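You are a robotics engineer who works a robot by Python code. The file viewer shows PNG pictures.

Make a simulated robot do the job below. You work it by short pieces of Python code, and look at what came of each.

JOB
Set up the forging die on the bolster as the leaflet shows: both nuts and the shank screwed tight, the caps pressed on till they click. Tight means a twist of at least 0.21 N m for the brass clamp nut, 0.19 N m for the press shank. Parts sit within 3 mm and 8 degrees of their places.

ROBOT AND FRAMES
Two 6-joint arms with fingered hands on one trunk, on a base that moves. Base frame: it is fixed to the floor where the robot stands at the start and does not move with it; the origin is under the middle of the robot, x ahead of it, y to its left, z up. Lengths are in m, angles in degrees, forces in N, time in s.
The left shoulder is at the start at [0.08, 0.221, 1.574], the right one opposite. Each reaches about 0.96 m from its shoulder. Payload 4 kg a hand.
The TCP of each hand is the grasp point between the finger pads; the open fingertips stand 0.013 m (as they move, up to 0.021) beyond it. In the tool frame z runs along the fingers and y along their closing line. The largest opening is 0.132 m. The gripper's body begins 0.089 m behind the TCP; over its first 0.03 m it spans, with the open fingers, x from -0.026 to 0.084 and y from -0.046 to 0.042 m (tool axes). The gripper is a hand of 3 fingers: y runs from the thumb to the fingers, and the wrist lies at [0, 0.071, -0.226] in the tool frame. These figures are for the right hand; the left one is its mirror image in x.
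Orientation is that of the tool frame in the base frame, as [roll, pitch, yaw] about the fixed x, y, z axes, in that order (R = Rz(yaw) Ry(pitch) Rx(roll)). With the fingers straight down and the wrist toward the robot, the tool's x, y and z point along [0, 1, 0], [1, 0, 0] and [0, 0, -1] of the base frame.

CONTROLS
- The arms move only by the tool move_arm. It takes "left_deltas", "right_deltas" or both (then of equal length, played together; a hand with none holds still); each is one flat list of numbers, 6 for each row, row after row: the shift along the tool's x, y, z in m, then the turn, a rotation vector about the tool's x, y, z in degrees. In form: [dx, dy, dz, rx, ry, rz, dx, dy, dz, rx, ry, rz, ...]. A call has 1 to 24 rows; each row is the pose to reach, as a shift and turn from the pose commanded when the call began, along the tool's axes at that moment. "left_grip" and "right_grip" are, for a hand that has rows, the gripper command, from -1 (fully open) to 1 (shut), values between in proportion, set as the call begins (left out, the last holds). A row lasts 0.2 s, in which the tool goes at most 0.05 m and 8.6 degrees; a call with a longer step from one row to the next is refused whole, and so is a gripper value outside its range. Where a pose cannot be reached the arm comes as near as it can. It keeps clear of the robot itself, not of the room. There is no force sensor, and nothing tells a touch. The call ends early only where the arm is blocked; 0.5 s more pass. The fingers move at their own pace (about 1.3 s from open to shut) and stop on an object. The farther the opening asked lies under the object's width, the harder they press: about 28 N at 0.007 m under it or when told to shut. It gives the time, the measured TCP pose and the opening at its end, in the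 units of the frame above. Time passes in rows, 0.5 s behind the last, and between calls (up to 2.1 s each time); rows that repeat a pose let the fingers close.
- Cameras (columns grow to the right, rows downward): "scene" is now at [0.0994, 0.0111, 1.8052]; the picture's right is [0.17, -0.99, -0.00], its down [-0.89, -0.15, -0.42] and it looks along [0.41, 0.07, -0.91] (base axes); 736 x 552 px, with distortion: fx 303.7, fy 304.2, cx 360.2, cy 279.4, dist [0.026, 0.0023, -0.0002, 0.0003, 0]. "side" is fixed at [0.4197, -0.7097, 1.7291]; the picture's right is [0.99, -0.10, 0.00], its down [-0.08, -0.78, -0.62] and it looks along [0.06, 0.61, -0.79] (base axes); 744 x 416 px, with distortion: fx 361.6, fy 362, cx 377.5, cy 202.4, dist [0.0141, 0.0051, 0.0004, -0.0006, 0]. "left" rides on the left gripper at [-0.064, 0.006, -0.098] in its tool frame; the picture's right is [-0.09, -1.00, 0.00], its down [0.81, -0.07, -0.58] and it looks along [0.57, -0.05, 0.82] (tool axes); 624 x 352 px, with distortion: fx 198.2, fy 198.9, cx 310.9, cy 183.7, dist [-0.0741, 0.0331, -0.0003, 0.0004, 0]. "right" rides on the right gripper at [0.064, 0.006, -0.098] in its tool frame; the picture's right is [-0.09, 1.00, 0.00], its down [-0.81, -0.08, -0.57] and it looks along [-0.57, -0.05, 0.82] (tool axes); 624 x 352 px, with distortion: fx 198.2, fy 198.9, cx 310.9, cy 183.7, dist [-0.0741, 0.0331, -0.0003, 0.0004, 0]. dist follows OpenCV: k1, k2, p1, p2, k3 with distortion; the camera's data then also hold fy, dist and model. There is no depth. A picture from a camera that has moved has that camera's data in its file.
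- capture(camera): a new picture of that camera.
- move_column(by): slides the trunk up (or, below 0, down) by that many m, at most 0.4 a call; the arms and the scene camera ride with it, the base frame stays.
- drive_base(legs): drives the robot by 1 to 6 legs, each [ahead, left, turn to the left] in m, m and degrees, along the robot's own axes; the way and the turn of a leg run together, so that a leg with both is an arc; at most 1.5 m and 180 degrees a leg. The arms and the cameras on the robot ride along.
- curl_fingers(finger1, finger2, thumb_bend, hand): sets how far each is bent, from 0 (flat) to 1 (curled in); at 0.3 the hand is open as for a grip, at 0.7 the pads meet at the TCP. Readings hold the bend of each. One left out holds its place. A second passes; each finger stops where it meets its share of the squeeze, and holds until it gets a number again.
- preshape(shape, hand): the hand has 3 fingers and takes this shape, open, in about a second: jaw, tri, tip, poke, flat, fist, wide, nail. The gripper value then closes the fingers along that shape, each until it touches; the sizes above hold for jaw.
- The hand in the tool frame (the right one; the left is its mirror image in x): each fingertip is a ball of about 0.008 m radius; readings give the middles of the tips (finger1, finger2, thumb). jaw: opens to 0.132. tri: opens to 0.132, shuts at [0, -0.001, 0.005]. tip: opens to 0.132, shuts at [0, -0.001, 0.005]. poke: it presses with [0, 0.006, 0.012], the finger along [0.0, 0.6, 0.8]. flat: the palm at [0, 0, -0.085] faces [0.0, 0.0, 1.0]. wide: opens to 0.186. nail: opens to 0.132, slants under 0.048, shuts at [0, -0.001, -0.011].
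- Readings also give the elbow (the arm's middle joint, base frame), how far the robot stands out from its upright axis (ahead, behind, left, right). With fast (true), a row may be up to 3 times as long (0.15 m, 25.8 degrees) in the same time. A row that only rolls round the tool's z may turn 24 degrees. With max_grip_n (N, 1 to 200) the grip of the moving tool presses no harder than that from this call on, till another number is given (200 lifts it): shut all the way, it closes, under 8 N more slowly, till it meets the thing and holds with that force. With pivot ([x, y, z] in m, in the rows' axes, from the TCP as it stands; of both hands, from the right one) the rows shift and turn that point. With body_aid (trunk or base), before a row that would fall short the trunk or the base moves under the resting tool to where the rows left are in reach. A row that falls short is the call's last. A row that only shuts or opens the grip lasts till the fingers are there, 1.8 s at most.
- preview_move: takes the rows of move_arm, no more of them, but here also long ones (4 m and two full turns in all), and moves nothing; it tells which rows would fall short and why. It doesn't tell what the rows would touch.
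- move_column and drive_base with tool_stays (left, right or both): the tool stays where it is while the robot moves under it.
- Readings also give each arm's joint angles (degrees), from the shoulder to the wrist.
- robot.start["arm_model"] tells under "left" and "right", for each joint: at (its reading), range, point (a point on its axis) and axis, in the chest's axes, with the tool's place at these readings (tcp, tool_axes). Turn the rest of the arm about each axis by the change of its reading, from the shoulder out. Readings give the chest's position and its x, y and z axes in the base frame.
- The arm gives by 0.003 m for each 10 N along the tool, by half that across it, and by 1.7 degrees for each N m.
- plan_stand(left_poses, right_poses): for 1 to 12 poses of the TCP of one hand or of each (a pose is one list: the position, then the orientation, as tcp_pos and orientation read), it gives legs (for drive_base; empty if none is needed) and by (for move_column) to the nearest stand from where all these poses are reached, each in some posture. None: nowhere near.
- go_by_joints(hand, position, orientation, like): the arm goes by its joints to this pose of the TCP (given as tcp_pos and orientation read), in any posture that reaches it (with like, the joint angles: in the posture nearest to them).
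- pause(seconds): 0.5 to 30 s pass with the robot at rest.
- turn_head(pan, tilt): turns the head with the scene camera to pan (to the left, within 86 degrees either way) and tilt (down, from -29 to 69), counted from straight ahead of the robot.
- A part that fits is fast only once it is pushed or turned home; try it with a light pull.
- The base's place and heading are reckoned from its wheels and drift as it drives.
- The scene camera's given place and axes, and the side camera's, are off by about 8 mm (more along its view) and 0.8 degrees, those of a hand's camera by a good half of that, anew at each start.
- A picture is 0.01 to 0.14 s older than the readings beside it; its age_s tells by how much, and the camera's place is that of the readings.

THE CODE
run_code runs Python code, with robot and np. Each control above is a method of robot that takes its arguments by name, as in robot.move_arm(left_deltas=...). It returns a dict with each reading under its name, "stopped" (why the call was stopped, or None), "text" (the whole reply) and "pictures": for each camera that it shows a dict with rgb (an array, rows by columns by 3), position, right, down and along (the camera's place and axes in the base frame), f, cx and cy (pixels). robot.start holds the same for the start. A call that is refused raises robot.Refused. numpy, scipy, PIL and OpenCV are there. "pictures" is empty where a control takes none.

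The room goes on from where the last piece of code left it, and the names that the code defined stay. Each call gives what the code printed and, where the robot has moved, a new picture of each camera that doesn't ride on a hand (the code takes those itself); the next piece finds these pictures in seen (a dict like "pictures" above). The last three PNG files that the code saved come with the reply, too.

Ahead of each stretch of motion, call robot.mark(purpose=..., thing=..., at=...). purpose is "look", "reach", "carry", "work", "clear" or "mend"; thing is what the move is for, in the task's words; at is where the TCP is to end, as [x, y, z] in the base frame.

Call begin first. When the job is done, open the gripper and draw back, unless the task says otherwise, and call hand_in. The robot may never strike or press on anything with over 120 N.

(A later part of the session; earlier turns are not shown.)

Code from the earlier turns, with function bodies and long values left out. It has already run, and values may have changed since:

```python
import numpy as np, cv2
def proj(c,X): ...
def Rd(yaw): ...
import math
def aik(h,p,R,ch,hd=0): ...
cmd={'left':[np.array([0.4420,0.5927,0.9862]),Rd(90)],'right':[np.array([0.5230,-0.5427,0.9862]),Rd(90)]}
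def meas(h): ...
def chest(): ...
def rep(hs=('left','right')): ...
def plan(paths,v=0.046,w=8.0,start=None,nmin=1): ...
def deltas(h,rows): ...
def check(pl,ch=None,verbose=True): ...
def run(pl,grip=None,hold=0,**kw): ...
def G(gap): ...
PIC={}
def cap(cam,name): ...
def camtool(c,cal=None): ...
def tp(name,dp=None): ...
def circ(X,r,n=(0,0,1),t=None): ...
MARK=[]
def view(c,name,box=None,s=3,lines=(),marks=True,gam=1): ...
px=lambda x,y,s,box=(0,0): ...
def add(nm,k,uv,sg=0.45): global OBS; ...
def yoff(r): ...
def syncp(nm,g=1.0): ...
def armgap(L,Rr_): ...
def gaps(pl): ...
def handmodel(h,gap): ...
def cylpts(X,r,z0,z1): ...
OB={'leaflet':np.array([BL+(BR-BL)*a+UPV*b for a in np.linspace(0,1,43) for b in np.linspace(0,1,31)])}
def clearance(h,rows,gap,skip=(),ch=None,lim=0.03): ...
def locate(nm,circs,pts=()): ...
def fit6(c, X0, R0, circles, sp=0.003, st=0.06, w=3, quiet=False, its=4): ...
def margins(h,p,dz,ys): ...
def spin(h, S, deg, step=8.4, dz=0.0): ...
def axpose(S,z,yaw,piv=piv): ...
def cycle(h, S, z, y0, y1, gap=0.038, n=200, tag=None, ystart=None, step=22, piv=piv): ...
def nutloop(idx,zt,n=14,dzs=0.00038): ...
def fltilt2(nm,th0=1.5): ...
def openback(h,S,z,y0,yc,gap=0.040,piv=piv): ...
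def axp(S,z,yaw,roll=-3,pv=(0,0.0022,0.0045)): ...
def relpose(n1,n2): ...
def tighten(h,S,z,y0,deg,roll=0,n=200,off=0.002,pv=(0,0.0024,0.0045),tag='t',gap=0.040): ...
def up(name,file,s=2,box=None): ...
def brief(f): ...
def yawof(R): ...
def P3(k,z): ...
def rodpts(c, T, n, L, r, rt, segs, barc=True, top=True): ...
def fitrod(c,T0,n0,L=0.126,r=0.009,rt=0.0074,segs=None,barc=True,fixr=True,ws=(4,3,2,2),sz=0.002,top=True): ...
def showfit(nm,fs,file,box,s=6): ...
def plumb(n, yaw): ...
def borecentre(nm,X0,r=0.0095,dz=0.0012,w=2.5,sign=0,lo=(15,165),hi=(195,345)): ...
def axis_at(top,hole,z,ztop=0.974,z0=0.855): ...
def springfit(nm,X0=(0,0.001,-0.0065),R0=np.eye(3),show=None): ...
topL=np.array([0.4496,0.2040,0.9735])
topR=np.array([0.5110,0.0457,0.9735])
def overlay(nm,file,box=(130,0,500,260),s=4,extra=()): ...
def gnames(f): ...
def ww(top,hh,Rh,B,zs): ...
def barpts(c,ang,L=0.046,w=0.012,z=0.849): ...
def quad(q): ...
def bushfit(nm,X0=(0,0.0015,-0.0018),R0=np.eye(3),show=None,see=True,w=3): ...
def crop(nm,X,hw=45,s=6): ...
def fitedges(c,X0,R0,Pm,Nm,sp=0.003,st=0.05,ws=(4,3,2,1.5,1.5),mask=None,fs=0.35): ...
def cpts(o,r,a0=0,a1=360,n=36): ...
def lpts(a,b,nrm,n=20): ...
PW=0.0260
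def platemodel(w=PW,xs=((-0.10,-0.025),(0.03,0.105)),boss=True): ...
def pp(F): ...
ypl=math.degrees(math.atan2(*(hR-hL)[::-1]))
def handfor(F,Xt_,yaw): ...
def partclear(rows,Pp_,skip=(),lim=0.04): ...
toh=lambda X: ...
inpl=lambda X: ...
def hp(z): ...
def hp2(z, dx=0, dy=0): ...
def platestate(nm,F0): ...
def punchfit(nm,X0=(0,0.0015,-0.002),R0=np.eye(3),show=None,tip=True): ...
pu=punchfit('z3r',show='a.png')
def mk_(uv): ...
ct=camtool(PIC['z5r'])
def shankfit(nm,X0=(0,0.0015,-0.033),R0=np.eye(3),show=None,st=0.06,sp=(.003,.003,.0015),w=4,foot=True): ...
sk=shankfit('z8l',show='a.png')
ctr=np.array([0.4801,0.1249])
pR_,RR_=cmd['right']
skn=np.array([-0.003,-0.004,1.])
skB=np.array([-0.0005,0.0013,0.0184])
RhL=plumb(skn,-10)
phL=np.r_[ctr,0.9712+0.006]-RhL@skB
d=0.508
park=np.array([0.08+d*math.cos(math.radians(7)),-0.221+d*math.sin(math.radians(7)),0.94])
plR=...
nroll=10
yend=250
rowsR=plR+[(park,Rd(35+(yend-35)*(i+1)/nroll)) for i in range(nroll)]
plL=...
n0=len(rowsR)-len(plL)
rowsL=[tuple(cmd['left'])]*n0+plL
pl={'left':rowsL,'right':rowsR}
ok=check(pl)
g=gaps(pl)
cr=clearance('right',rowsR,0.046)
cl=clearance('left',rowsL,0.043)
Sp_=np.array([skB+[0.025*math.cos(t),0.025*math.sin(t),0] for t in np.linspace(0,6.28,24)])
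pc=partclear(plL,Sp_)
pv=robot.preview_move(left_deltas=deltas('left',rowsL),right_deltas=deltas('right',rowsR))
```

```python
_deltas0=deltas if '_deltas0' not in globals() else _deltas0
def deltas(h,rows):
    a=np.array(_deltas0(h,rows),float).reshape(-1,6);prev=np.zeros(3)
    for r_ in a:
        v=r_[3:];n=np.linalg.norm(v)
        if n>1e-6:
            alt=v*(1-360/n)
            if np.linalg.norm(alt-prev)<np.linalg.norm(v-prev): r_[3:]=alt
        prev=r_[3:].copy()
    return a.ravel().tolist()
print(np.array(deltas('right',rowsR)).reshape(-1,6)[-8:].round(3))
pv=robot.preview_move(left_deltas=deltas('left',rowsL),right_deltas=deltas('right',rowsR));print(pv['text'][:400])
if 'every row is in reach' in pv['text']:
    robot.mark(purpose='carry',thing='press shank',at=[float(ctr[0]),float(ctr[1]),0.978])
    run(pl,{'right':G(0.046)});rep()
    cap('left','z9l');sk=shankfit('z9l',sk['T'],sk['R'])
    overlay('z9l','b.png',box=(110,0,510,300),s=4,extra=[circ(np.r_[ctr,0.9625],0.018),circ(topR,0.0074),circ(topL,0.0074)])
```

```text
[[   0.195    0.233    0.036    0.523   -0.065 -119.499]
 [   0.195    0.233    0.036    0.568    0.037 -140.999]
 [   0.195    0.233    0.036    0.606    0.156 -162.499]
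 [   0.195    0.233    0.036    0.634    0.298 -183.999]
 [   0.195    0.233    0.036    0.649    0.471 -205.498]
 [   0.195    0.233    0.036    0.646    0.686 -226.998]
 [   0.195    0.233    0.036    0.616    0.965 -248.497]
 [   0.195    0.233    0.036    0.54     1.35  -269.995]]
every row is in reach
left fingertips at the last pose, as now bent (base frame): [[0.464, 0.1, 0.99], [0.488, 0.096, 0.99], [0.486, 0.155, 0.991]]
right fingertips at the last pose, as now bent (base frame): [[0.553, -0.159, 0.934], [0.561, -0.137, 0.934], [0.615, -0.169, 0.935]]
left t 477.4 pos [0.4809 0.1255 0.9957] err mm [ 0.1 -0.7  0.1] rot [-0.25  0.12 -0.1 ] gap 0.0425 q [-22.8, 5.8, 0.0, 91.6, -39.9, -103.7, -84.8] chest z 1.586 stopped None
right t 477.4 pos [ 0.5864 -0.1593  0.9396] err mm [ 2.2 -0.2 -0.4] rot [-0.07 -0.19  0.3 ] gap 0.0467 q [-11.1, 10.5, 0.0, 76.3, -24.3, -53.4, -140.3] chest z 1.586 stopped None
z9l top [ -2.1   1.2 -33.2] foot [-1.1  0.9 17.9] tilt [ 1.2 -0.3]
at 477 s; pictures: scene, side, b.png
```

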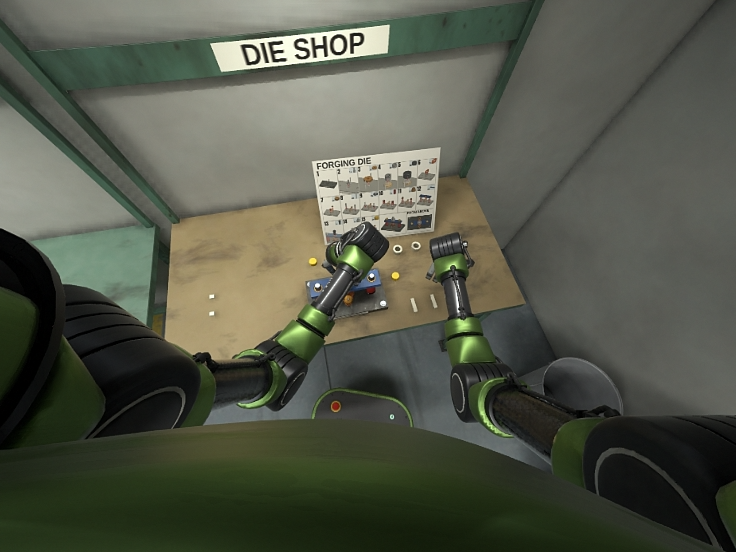

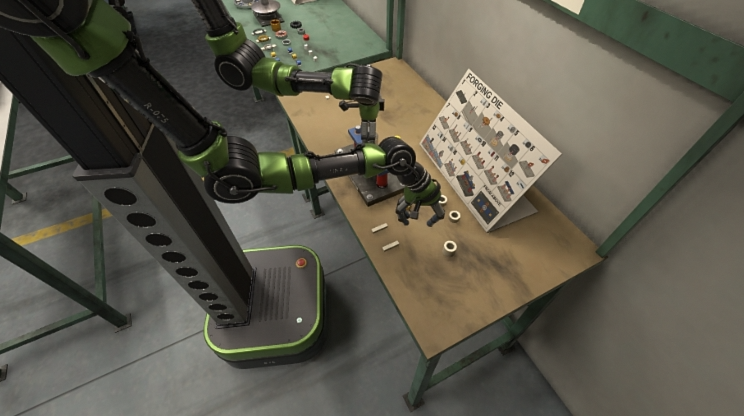

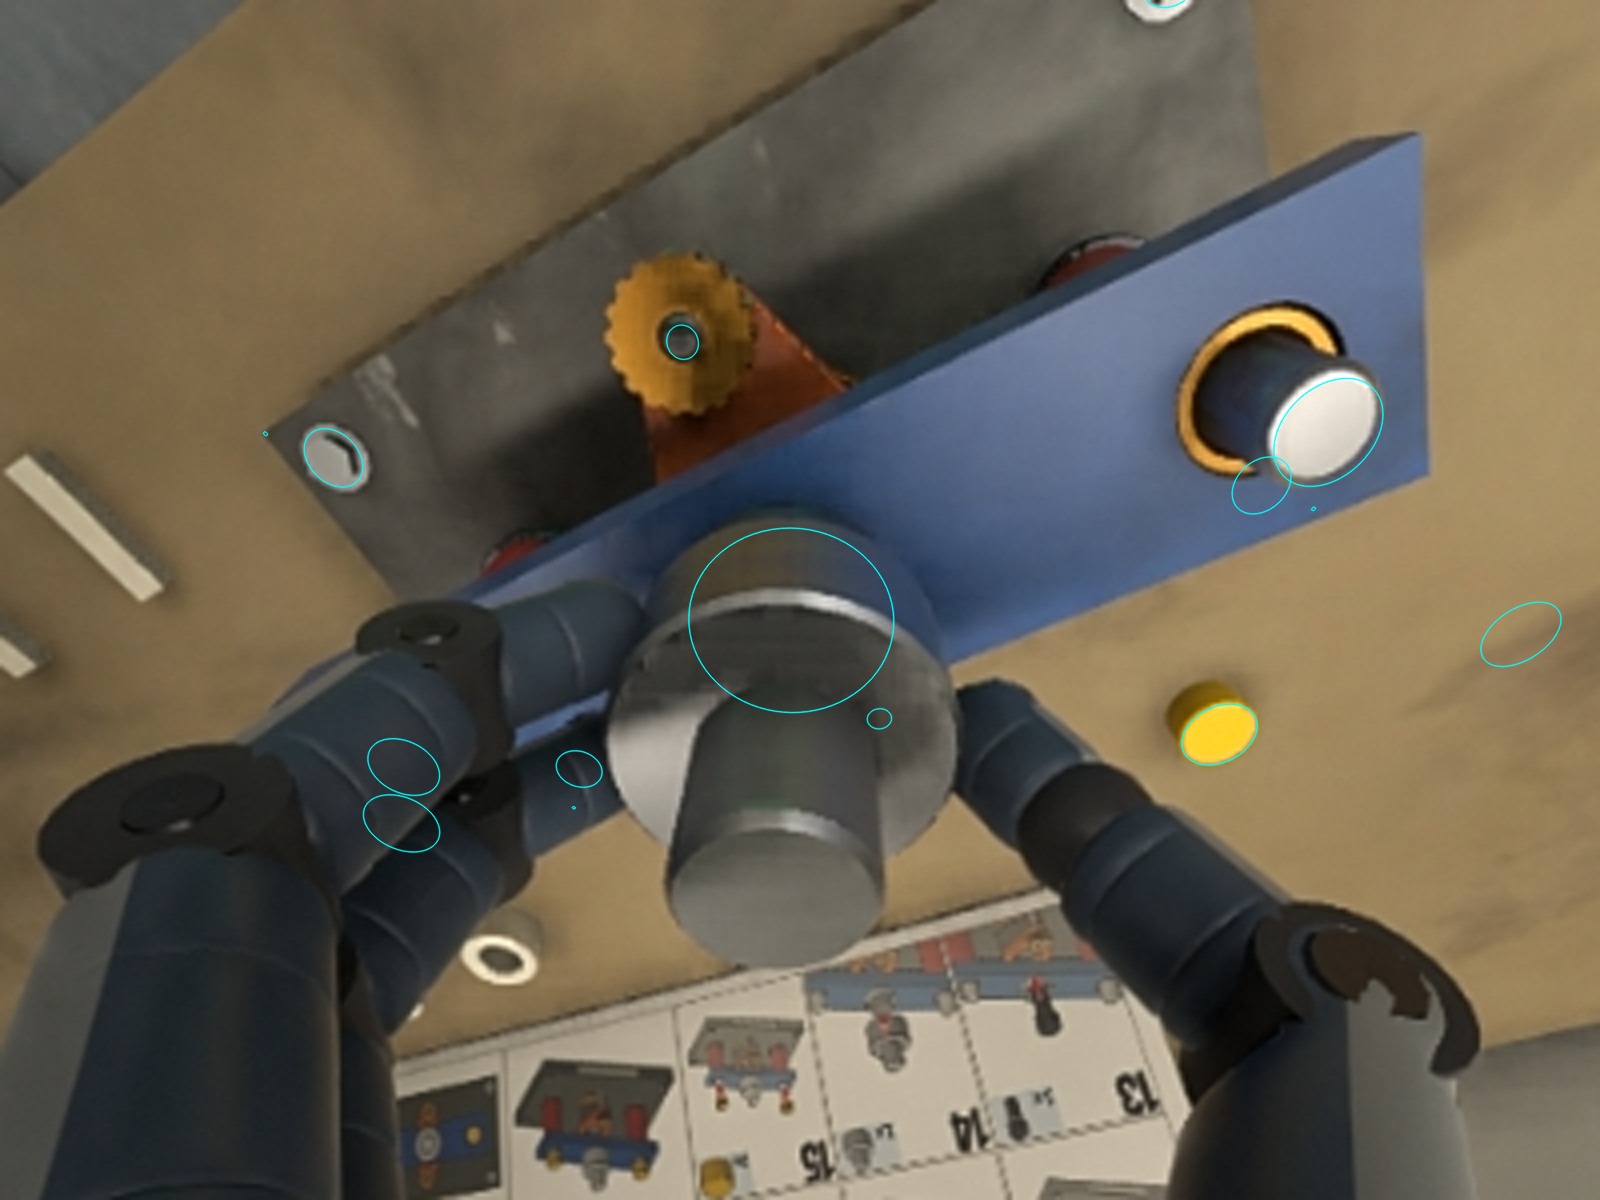

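```python
bx=(110,0);add('z9l','cNR',px(266,430,4,bx),0.5)
locate('z9l',['capL','studNtop'])
ct=camtool(PIC['z9l']);p,R=tp('z9l')
def platefit(nm,X0=None,mask=None,show=None,box=(200,0,490,200),s=5,ws=(3,2,1.5,1.5),st=0.004,sz=0.001):
    ct=camtool(PIC[nm]);p,R=tp(nm)
    L_=[cpts([s_*0.085,0,0],0.0135,n=48) for s_ in(-1,1)]+[lpts([s_*0.11,-0.023,0],[s_*0.11,0.023,0],[s_,0,0],14) for s_ in(-1,1)]+[lpts([-0.106,s_*PW,0],[0.106,s_*PW,0],[0,s_,0],60) for s_ in(-1,1)]
    Pq,Nq=np.vstack([l[0] for l in L_]),np.vstack([l[1] for l in L_])
    X0=R.T@(np.r_[ctr,0.9533]-p) if X0 is None else X0;R0=R.T@Rd(ypl)
    o=np.array(ct['position']);Pw=X0+Pq@R0.T
    # drop points hidden by fingers, shank or pillars
    Mh=handmodel(PIC[nm]['cam'],PIC[nm]['rd'][PIC[nm]['cam']+'_finger_gap']);Mh=Mh[(Mh[:,2]>-0.1)&(np.abs(Mh[:,0])<0.02)]
    occ=[np.r_[m[:3],m[3]+0.003] for m in Mh]
    for s_ in(-1,1):
        for z in(0.008,0.014,0.02): occ.append(np.r_[X0+R0@[s_*0.085,0,-z],0.0105])
    for sp_ in (mask or []): occ.append(np.array(sp_))
    keep=((Pw-o)@np.array(ct['along']))>0.03
    for s_ in occ:
        d=Pw-o;L2_=(d*d).sum(1);t=np.clip(((s_[:3]-o)@d.T)/L2_,0,1);keep&=np.linalg.norm(o+d*t[:,None]-s_[:3],axis=1)>s_[3]
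    F=fitedges(ct,X0,R0,Pq[keep],Nq[keep],ws=ws,st=[st,st,0.02],sp=[.003,.003,sz])
    print(nm,'plate centre in hand',(F['X']*1e3).round(1),'med',round(F['med'],2),F['n'],'world',(p+R@F['X']).round(4),'tilt',np.degrees((R@F['R'])[:2,2]).round(2),'yaw',round(yawof(R@F['R'])+90,2))
    if show: showfit(nm,[F],show,box,s)
    return F
FQ=platefit('z9l',mask=[(0,0.001,z,0.029) for z in(0.012,0,-0.012)],show='a.png')
ax=FQ['X']+FQ['R']@[0,0,-0.009];print('boss top in hand',ax*1e3)
```

```text
z9l capL d mm [-0.9 -0.6] r 13.35 med 0.07 n 72
z9l studNtop d mm [-0.8 -1.1] r 3.62 med 0.19 n 72
tp-cmd mm [ 1.   0.6 -0.1] [-0.29  0.09 -0.11]
z9l plate centre in hand [-1.6  0.6 42.8] med 0.15 104 world [0.4801 0.1261 0.9527] tilt [ 0.33 -0.26] yaw -68.89
boss top in hand [-1.611   0.6099 33.7508]
at 477 s; pictures: a.png
```

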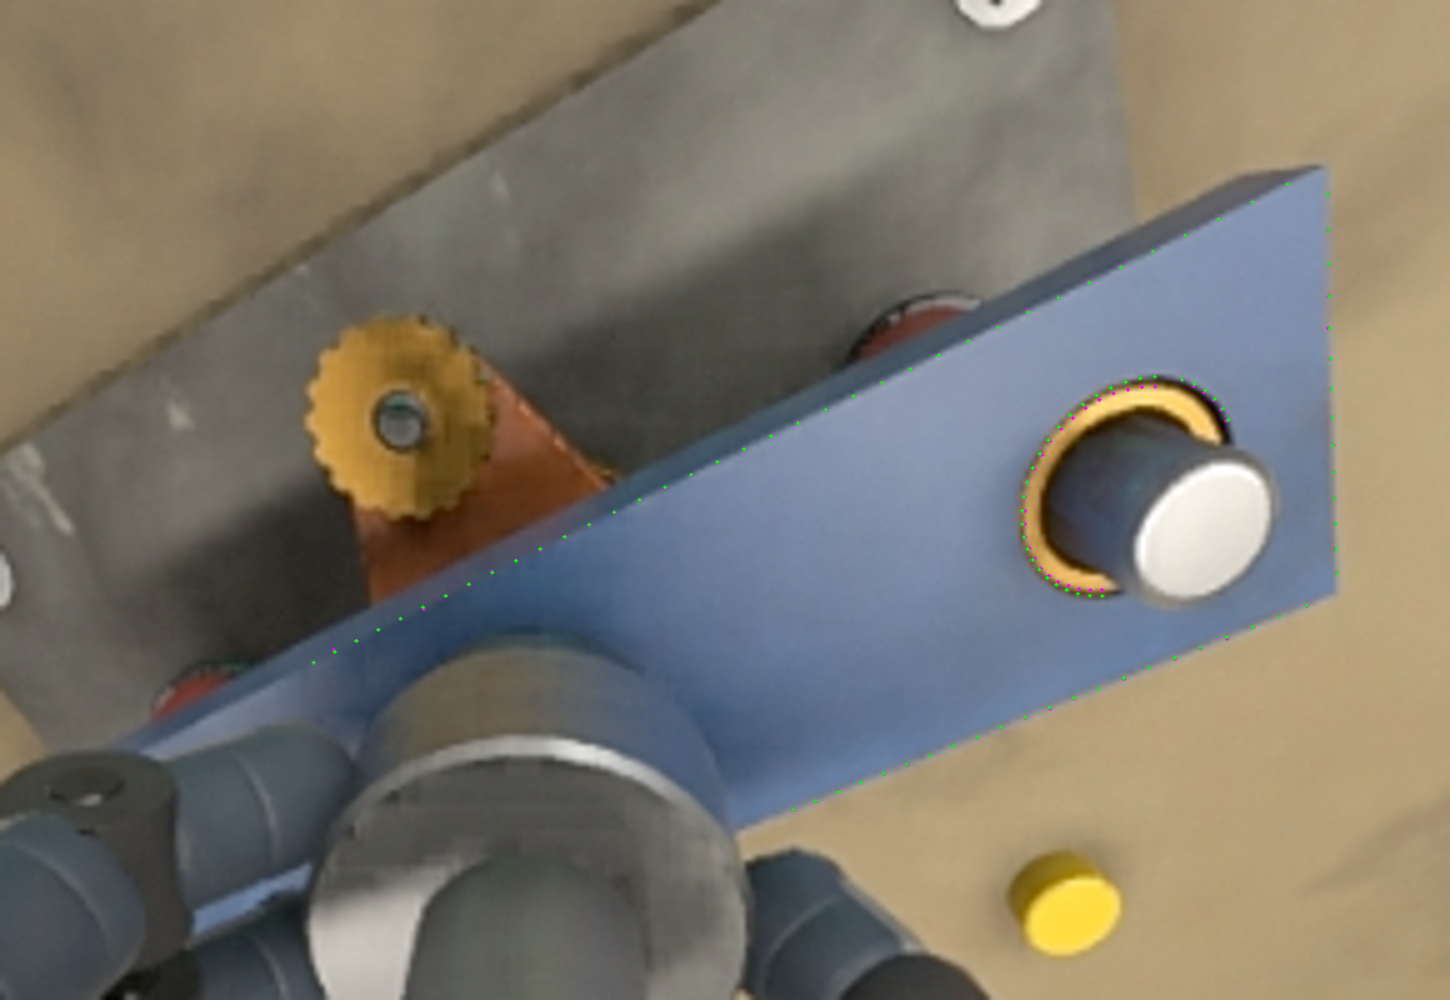

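```python
syncp('z9l');p0,R=cmd['left']
Cb=p0+R@FQ['X'];print(Cb)
skB=np.array([-0.0007,0.0012,0.0182]);RhL=plumb(skn,-10)
def sh(zoff,yaw=-10): 
    R_=plumb(skn,yaw);return Cb+[0,0,zoff]-R_@skB,R_
run({'left':[sh(z) for z in(0.021,0.016,0.012,0.009,0.0065,0.004)]});rep(('left',))
def shankstate(nm,h='left',X0=None):
    cap(h,nm);ct=camtool(PIC[nm])
    F=platefit(nm,mask=[(0,0.001,z,0.030) for z in(0.015,0.003,-0.01,-0.02)])
    s_=shankfit(nm,sk['T'] if X0 is None else X0,np.eye(3))
    d=F['R'].T@(s_['B']-F['X']);print('foot above plate mm',round(-d[2]*1e3,2),'offset',(d[:2]*1e3).round(1),'tilt vs plate',np.degrees((F['R'].T@s_['n'])[:2]).round(1));return F,s_
F_,s_=shankstate('A0')
up('A0','a.png',2)
```

```text
[0.4801 0.1261 0.9527]
left t 478.8 pos [0.4818 0.1261 0.9801] err mm [ 0.8 -1.1  5.2] rot [0.25 0.13 0.5 ] gap 0.0426 q [-22.9, 6.0, 0.0, 88.7, -39.8, -102.1, -82.7] chest z 1.5857 stopped None
A0 plate centre in hand [-0.3  0.6 27.7] med 0.15 89 world [0.4806 0.1249 0.9529] tilt [ 0.28 -0.21] yaw -68.87
A0 top [ -2.7   1.2 -34.3] foot [-1.2  0.7 16.9] tilt [ 1.7 -0.6]
foot above plate mm 10.83 offset [-0.3  0.7] tilt vs plate [ 0.1 -1.5]
at 479 s; pictures: scene, side, a.png
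```

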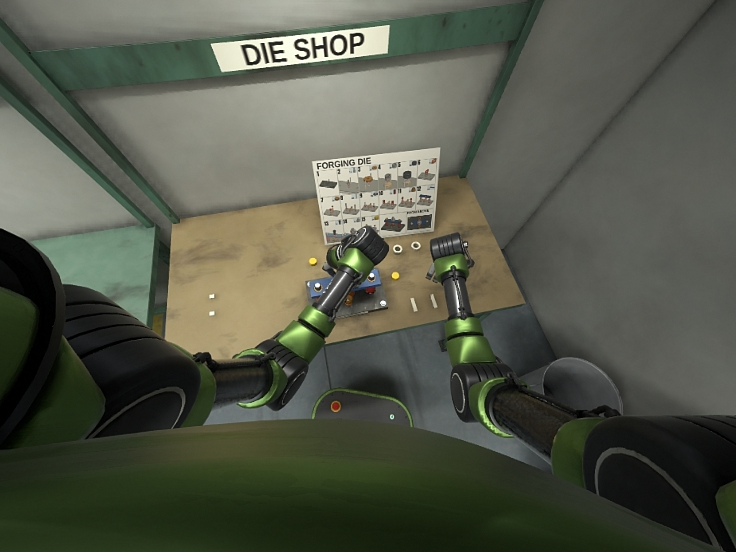

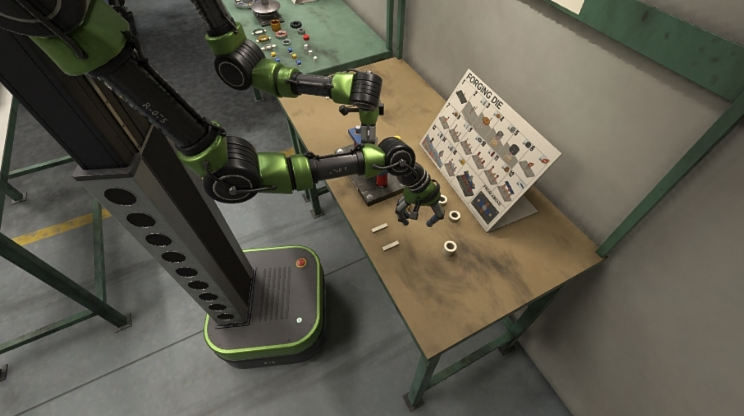

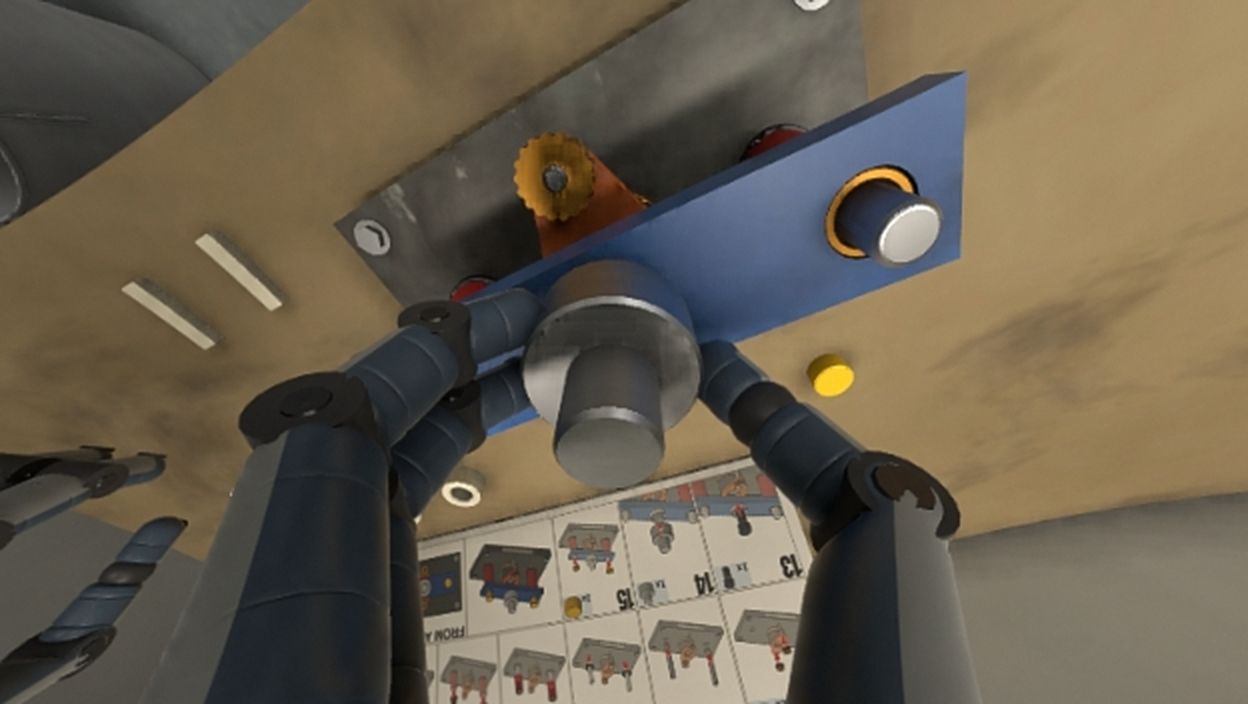

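```python
robot.mark(purpose='work',thing='press shank',at=[float(ctr[0]),float(ctr[1]),0.978])
Cb=Cb+RhL@[0.0003,0,0]
rows=[sh(0.0075,-10-78*(i+1)/10) for i in range(10)]
assert check({'left':rows})
run({'left':rows});rep(('left',))
F_,s_=shankstate('A1')
up('A1','a.png',2)
```

```text
left 10 rows; margins [19, 23, 28, 33, 38, 43, 42, 33, 24, 14] max jump 10 end q [ -16.   -5.    0.  101.  -14.  -58. -158.] elbow z min 1.209
left t 481.3 pos [0.4802 0.1248 0.9809] err mm [-1.5 -0.6  2.5] rot [0.57 0.09 0.2 ] gap 0.0427 q [-16.9, -5.7, 0.0, 101.8, -14.6, -58.9, -157.7] chest z 1.5843 stopped None
A1 plate centre in hand [-0.3  1.2 27.5] med 0.1 62 world [0.479  0.1248 0.9534] tilt [ 0.08 -0.05] yaw -68.92
A1 top [ -2.5   1.6 -33.6] foot [-0.8  1.2 17.6] tilt [ 1.9 -0.4]
foot above plate mm 9.89 offset [-0.4 -0.2] tilt vs plate [1.4 0.4]
at 481 s; pictures: scene, side, a.png
```

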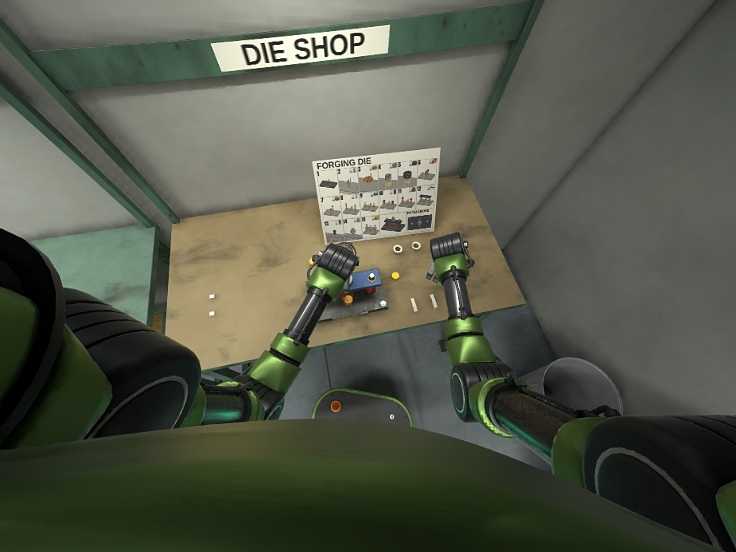

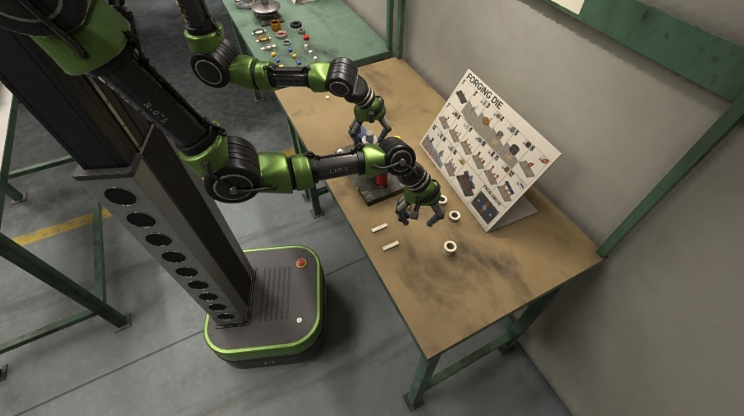

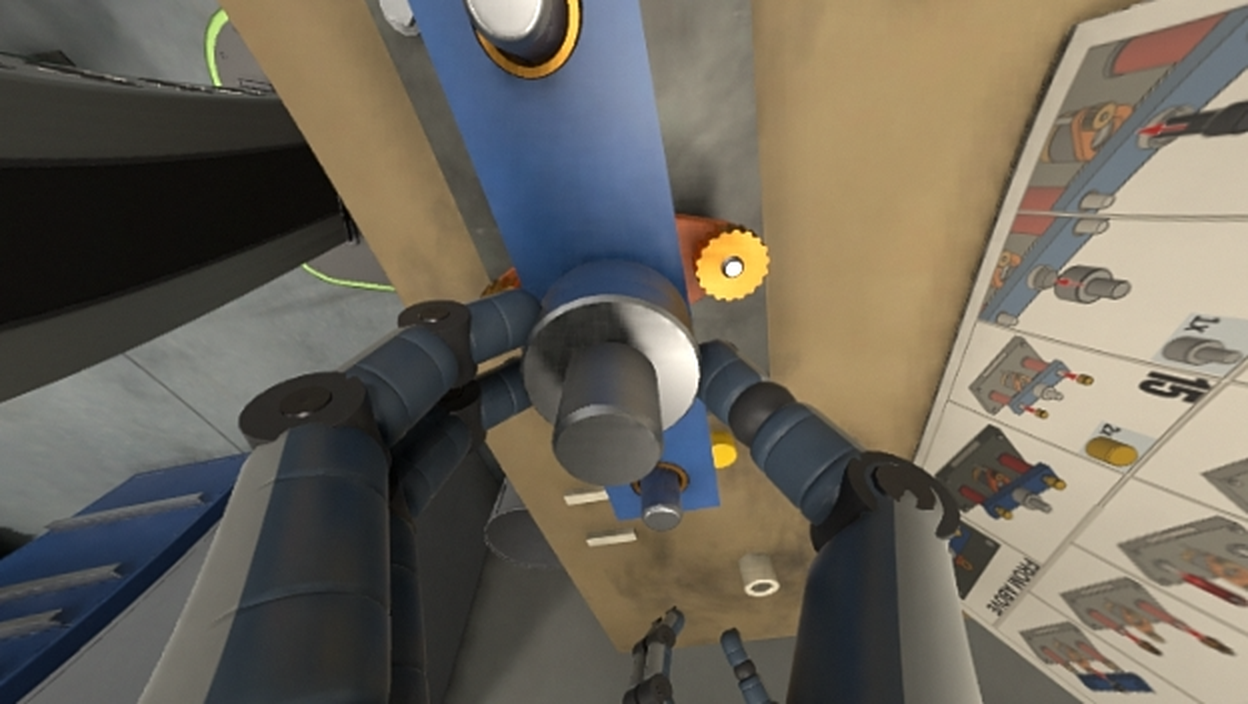

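```python
from PIL import Image
for cam in ['side','scene','left']:
    c=cap(cam,'n0'+cam)
    im=Image.fromarray(c['rgb']);im=im.resize((im.width*2,im.height*2),Image.LANCZOS);im.save('n0'+cam+'.png')
rep('left');rep('right')
```

```text
left t 481.3 pos [0.4802 0.1248 0.9809] err mm [-1.5 -0.6  2.5] rot [0.57 0.09 0.2 ] gap 0.0427 q [-16.9, -5.7, 0.0, 101.8, -14.6, -58.9, -157.7] chest z 1.5843 stopped None
right t 481.3 pos [ 0.586  -0.1599  0.9399] err mm [ 1.8 -0.8 -0.1] rot [ 0.15 -0.16 -0.  ] gap 0.0467 q [-11.0, 10.5, 0.0, 76.3, -24.2, -53.3, -140.3] chest z 1.5843 stopped None
at 481 s; pictures: n0side.png, n0scene.png, n0left.png
```

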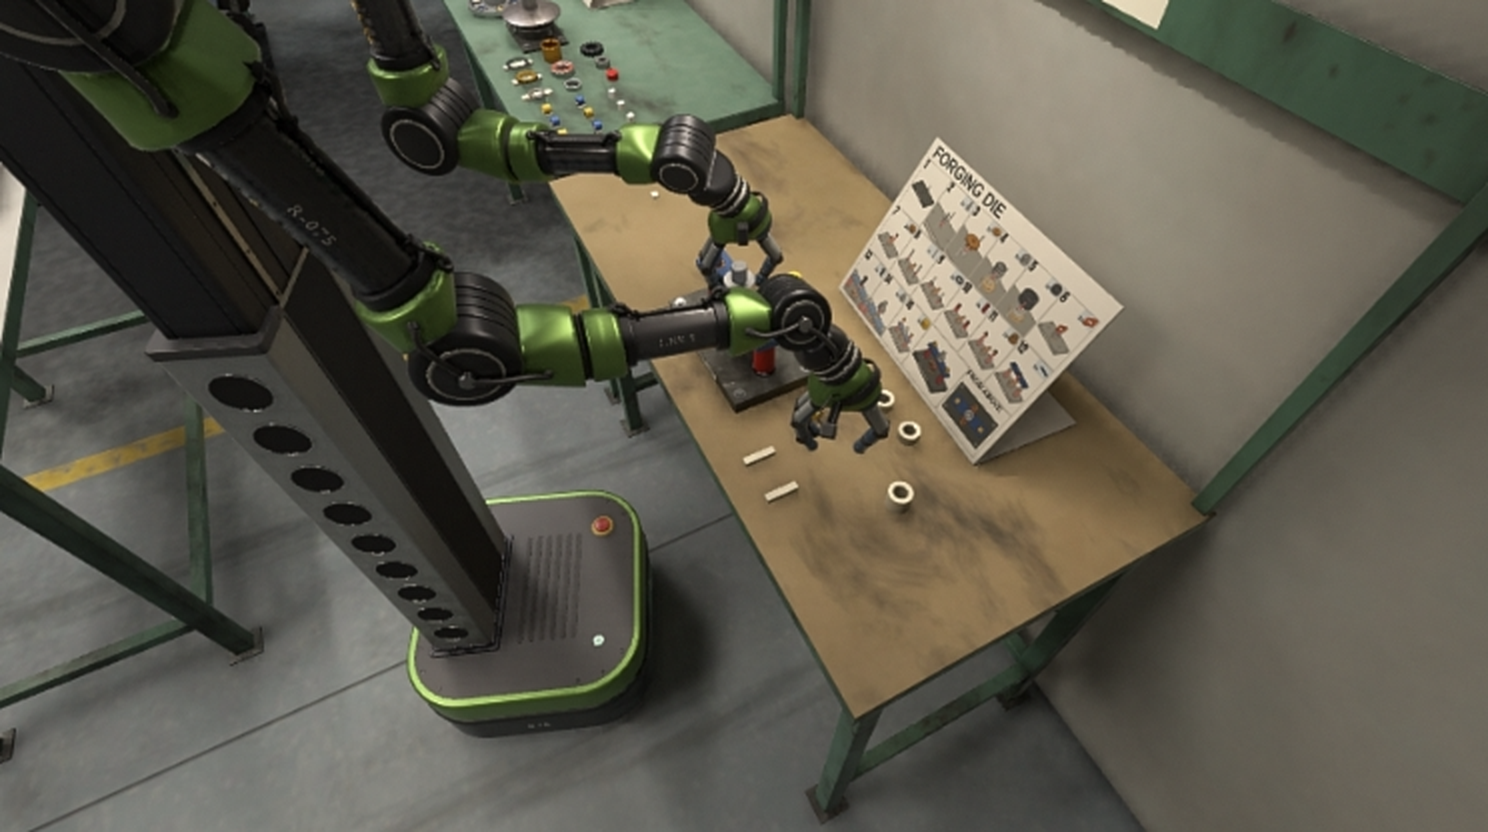

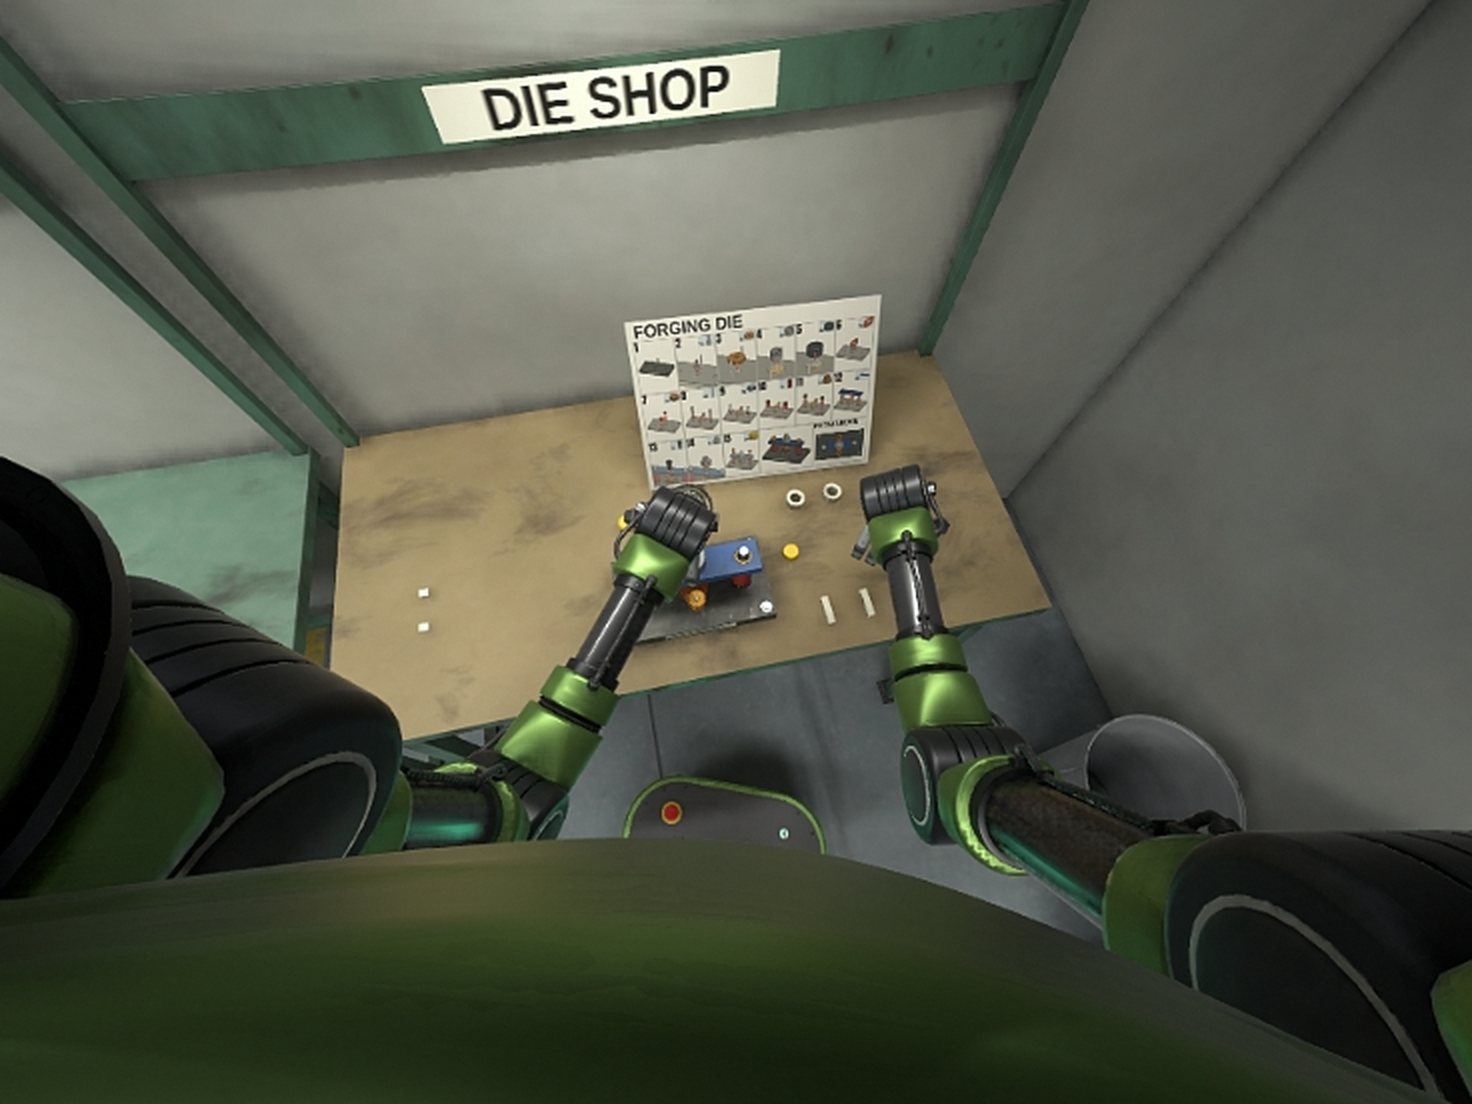

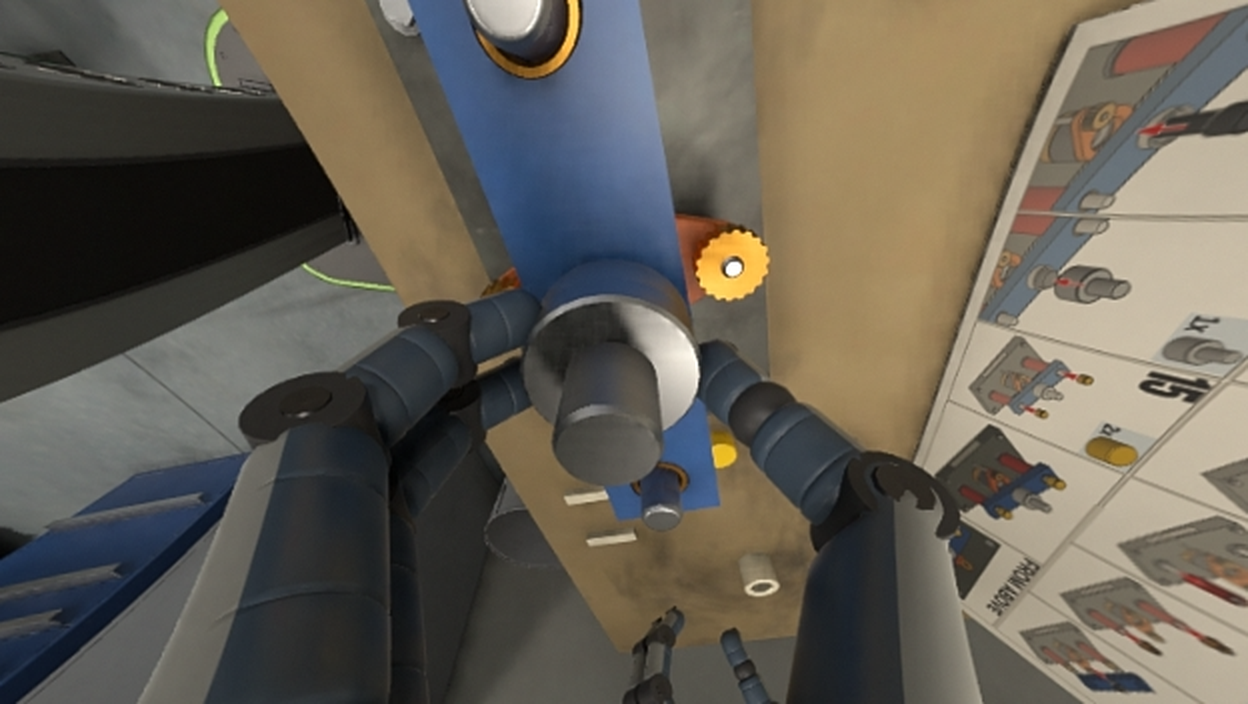

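```python
print(chest(), yoff(0.0248))
pvS=(0,yoff(0.0248))
for z in (0.970,0.973,0.976):
    ys=list(range(300,-50,-20))
    ms=[]
    for y in ys:
        p,R=axpose(ctr,z,y,pvS);o=aik('right',p,R,chest())
        ms.append((y,round(o[0][1]),round(o[0][0][6])) if o else None)
    print(z,ms)
rows=[axpose(ctr,0.973,y,pvS) for y in range(295,-40,-8)]
for g in (0.064,0.0427): print(g,clearance('right',rows,g,skip=()))
print({k:(v.min(0).round(3),v.max(0).round(3)) for k,v in OB.items() if k in('pilL','pilR','plate','boss')})
```

```text
[ 0.0029 -0.      1.5843] 0.001156722793309832
0.97 [(300, 8, -164), (280, 34, -138), (260, 46, -116), (240, 35, -97), (220, 24, -80), (200, 15, -63), (180, 8, -45), (160, 5, -27), (140, 3, -8), (120, 3, 10), (100, 5, 28), (80, 8, 47), (60, 15, 64), (40, 25, 82), (20, 36, 99), (0, 47, 117), (-20, 33, 139), (-40, 6, 166)]
0.973 [(300, 8, -164), (280, 34, -138), (260, 46, -116), (240, 34, -98), (220, 23, -81), (200, 14, -64), (180, 7, -46), (160, 4, -27), (140, 3, -8), (120, 3, 10), (100, 4, 28), (80, 8, 47), (60, 15, 65), (40, 24, 82), (20, 35, 99), (0, 47, 118), (-20, 32, 140), (-40, 6, 166)]
0.976 [(300, 8, -164), (280, 34, -138), (260, 45, -116), (240, 34, -98), (220, 23, -81), (200, 14, -64), (180, 7, -46), (160, 3, -27), (140, 2, -9), (120, 2, 10), (100, 3, 29), (80, 7, 47), (60, 14, 65), (40, 24, 82), (20, 35, 99), (0, 46, 118), (-20, 32, 140), (-40, 5, 167)]
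0.064 {'pilL': 0.018, 'pilR': 0.018, 'bushL_': 0.025, 'bushR_': 0.025, 'plate': 0.006, 'boss': 0.014}
0.0427 {'pilL': 0.023, 'pilR': 0.024, 'plate': 0.006, 'boss': 0.005}
{'pilL': (array([0.44 , 0.194, 0.866]), array([0.458, 0.212, 0.975])), 'pilR': (array([0.502, 0.037, 0.866]), array([0.52 , 0.055, 0.975])), 'plate': (array([0.416, 0.013, 0.938]), array([0.544, 0.237, 0.954])), 'boss': (array([0.462, 0.107, 0.954]), array([0.498, 0.143, 0.971]))}
at 481 s; pictures: none, as the robot has not moved
```

```python
robot.mark(purpose='clear',thing='press shank',at=[0.55,0.45,0.98])
p0,R0_=cmd['left'];pm,Rm=meas('left')
run({'left':[(pm+[0.0005,0,-0.0005],R0_)]*2},{'left':G(0.066)});rep('left')
F,s_=shankstate('n1','left')
view(camtool(PIC['n1']),'n1.png',box=(200,60,430,290),s=4,gam=0.8)
OB['shank']=np.array([[ctr[0]+r*np.cos(t),ctr[1]+r*np.sin(t),z] for z,r in [(0.963,.0248),(0.971,.0248),(0.979,.0248),(0.9875,.0248),(0.995,.012),(1.004,.012),(1.014,.012)] for t in np.linspace(0,6.28,40)])
xa=Rd(ypl)[:,0]
pL=cmd['left'][0]
pH=axpose(ctr,0.998,290,pvS)[0]
pl=plan({'left':[(pL+[0,0.003,0.035],-86,0.02,0.7),((0.485,0.24,1.03),-70,0.06),((0.55,0.45,0.98),-40)],
         'right':[((0.565,-0.085,1.005),272,0.05),(pH+xa*0.05+[0,0,0.008],288,0.02),(pH,290,0,0.7)]},v=0.04)
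check(pl);print(gaps(pl),[round(armgap(a,b),3) for a,b in zip(pl['left'],pl['right'])]);print(clearance('left',pl['left'],0.066),clearance('right',pl['right'],0.066))
```

```text
left t 482.3 pos [0.4798 0.1253 0.9804] err mm [-0.9  0.5  0. ] rot [0.57 0.19 0.2 ] gap 0.0616 q [-17.0, -5.9, 0.0, 101.9, -14.6, -58.8, -157.6] chest z 1.5843 stopped None
n1 plate centre in hand [-0.7 -0.5 26.8] med 0.12 65 world [0.48   0.1244 0.9541] tilt [ 0.04 -0.02] yaw -68.79
n1 top [ -2.8   0.1 -34.2] foot [-1.2 -0.5 17. ] tilt [ 1.8 -0.7]
foot above plate mm 9.8 offset [-0.3 -0.2] tilt vs plate [1.4 0.2]
left 11 rows; margins [14, 14, 14, 14, 14, 15, 16, 18, 21, 24, 25] max jump 6 end q [  22.   12.    0.   81.  -21.  -58. -147.] elbow z min 1.208
right 11 rows; margins [28, 21, 15, 12, 12, 13, 14, 15, 17, 19, 20] max jump 7 end q [ -44.   13.    0.   83.  -18.  -59. -152.] elbow z min 1.219
0.239 [np.float64(0.258), np.float64(0.257), np.float64(0.272), np.float64(0.277), np.float64(0.275), np.float64(0.274), np.float64(0.268), np.float64(0.259), np.float64(0.25), np.float64(0.243), np.float64(0.239)]
{'plate': 0.028, 'boss': 0.025, 'shank': 0.008} {'pilR': 0.03, 'boss': 0.026, 'shank': 0.008}
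at 482 s; pictures: scene, side, n1.png
```

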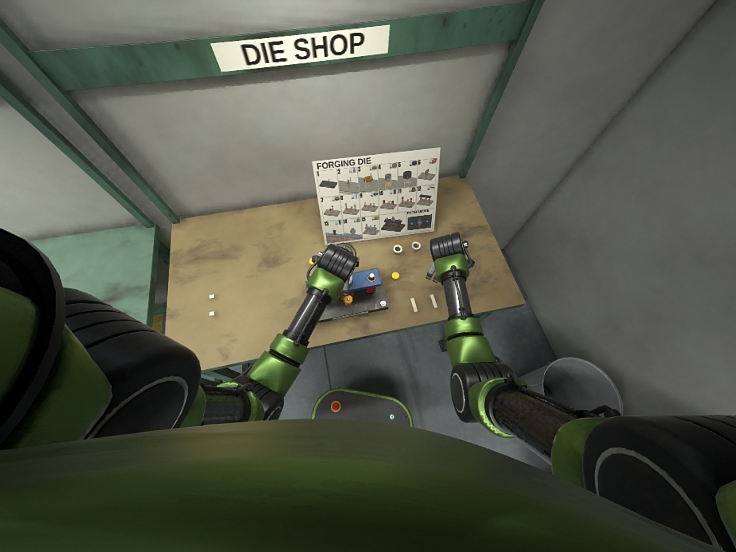

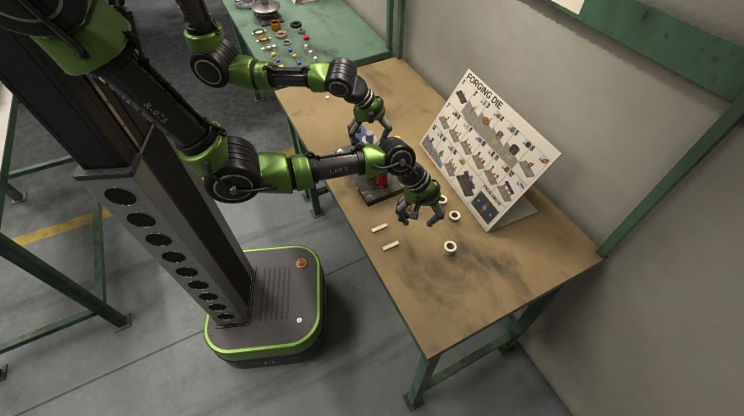

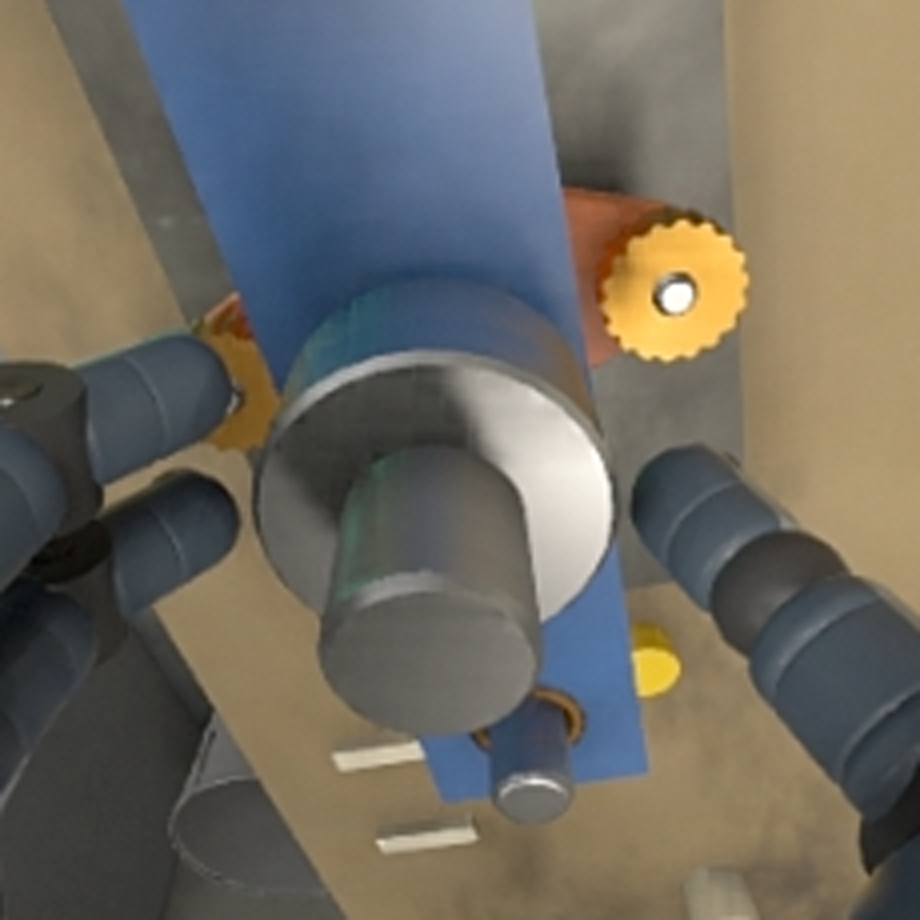

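```python
robot.mark(purpose='reach',thing='press shank',at=[float(x) for x in pH])
run(pl,{'right':G(0.066)});rep()
cap('right','n2')
F=platefit('n2',mask=[(0,0.001,z,0.030) for z in(0.033,0.02,0.01,-0.005)],show='n2.png',box=(170,0,460,300),s=3)
```

```text
left t 485.1 pos [0.5475 0.4511 0.9794] err mm [-2.5  1.1 -0.6] rot [0.41 0.18 0.3 ] gap 0.0655 q [22.5, 11.4, 0.0, 82.0, -20.9, -58.2, -147.0] chest z 1.5863 stopped None
right t 485.1 pos [0.4808 0.1249 0.9985] err mm [-0.4 -0.4  0.5] rot [ 0.07 -0.19  0.1 ] gap 0.065 q [-44.0, 12.2, 0.0, 83.7, -17.8, -59.3, -152.2] chest z 1.5863 stopped None
n2 plate centre in hand [ 0.9  0.7 43.9] med 0.13 67 world [0.481  0.124  0.9547] tilt [-0.16  0.31] yaw -68.78
at 485 s; pictures: scene, side, n2.png
```

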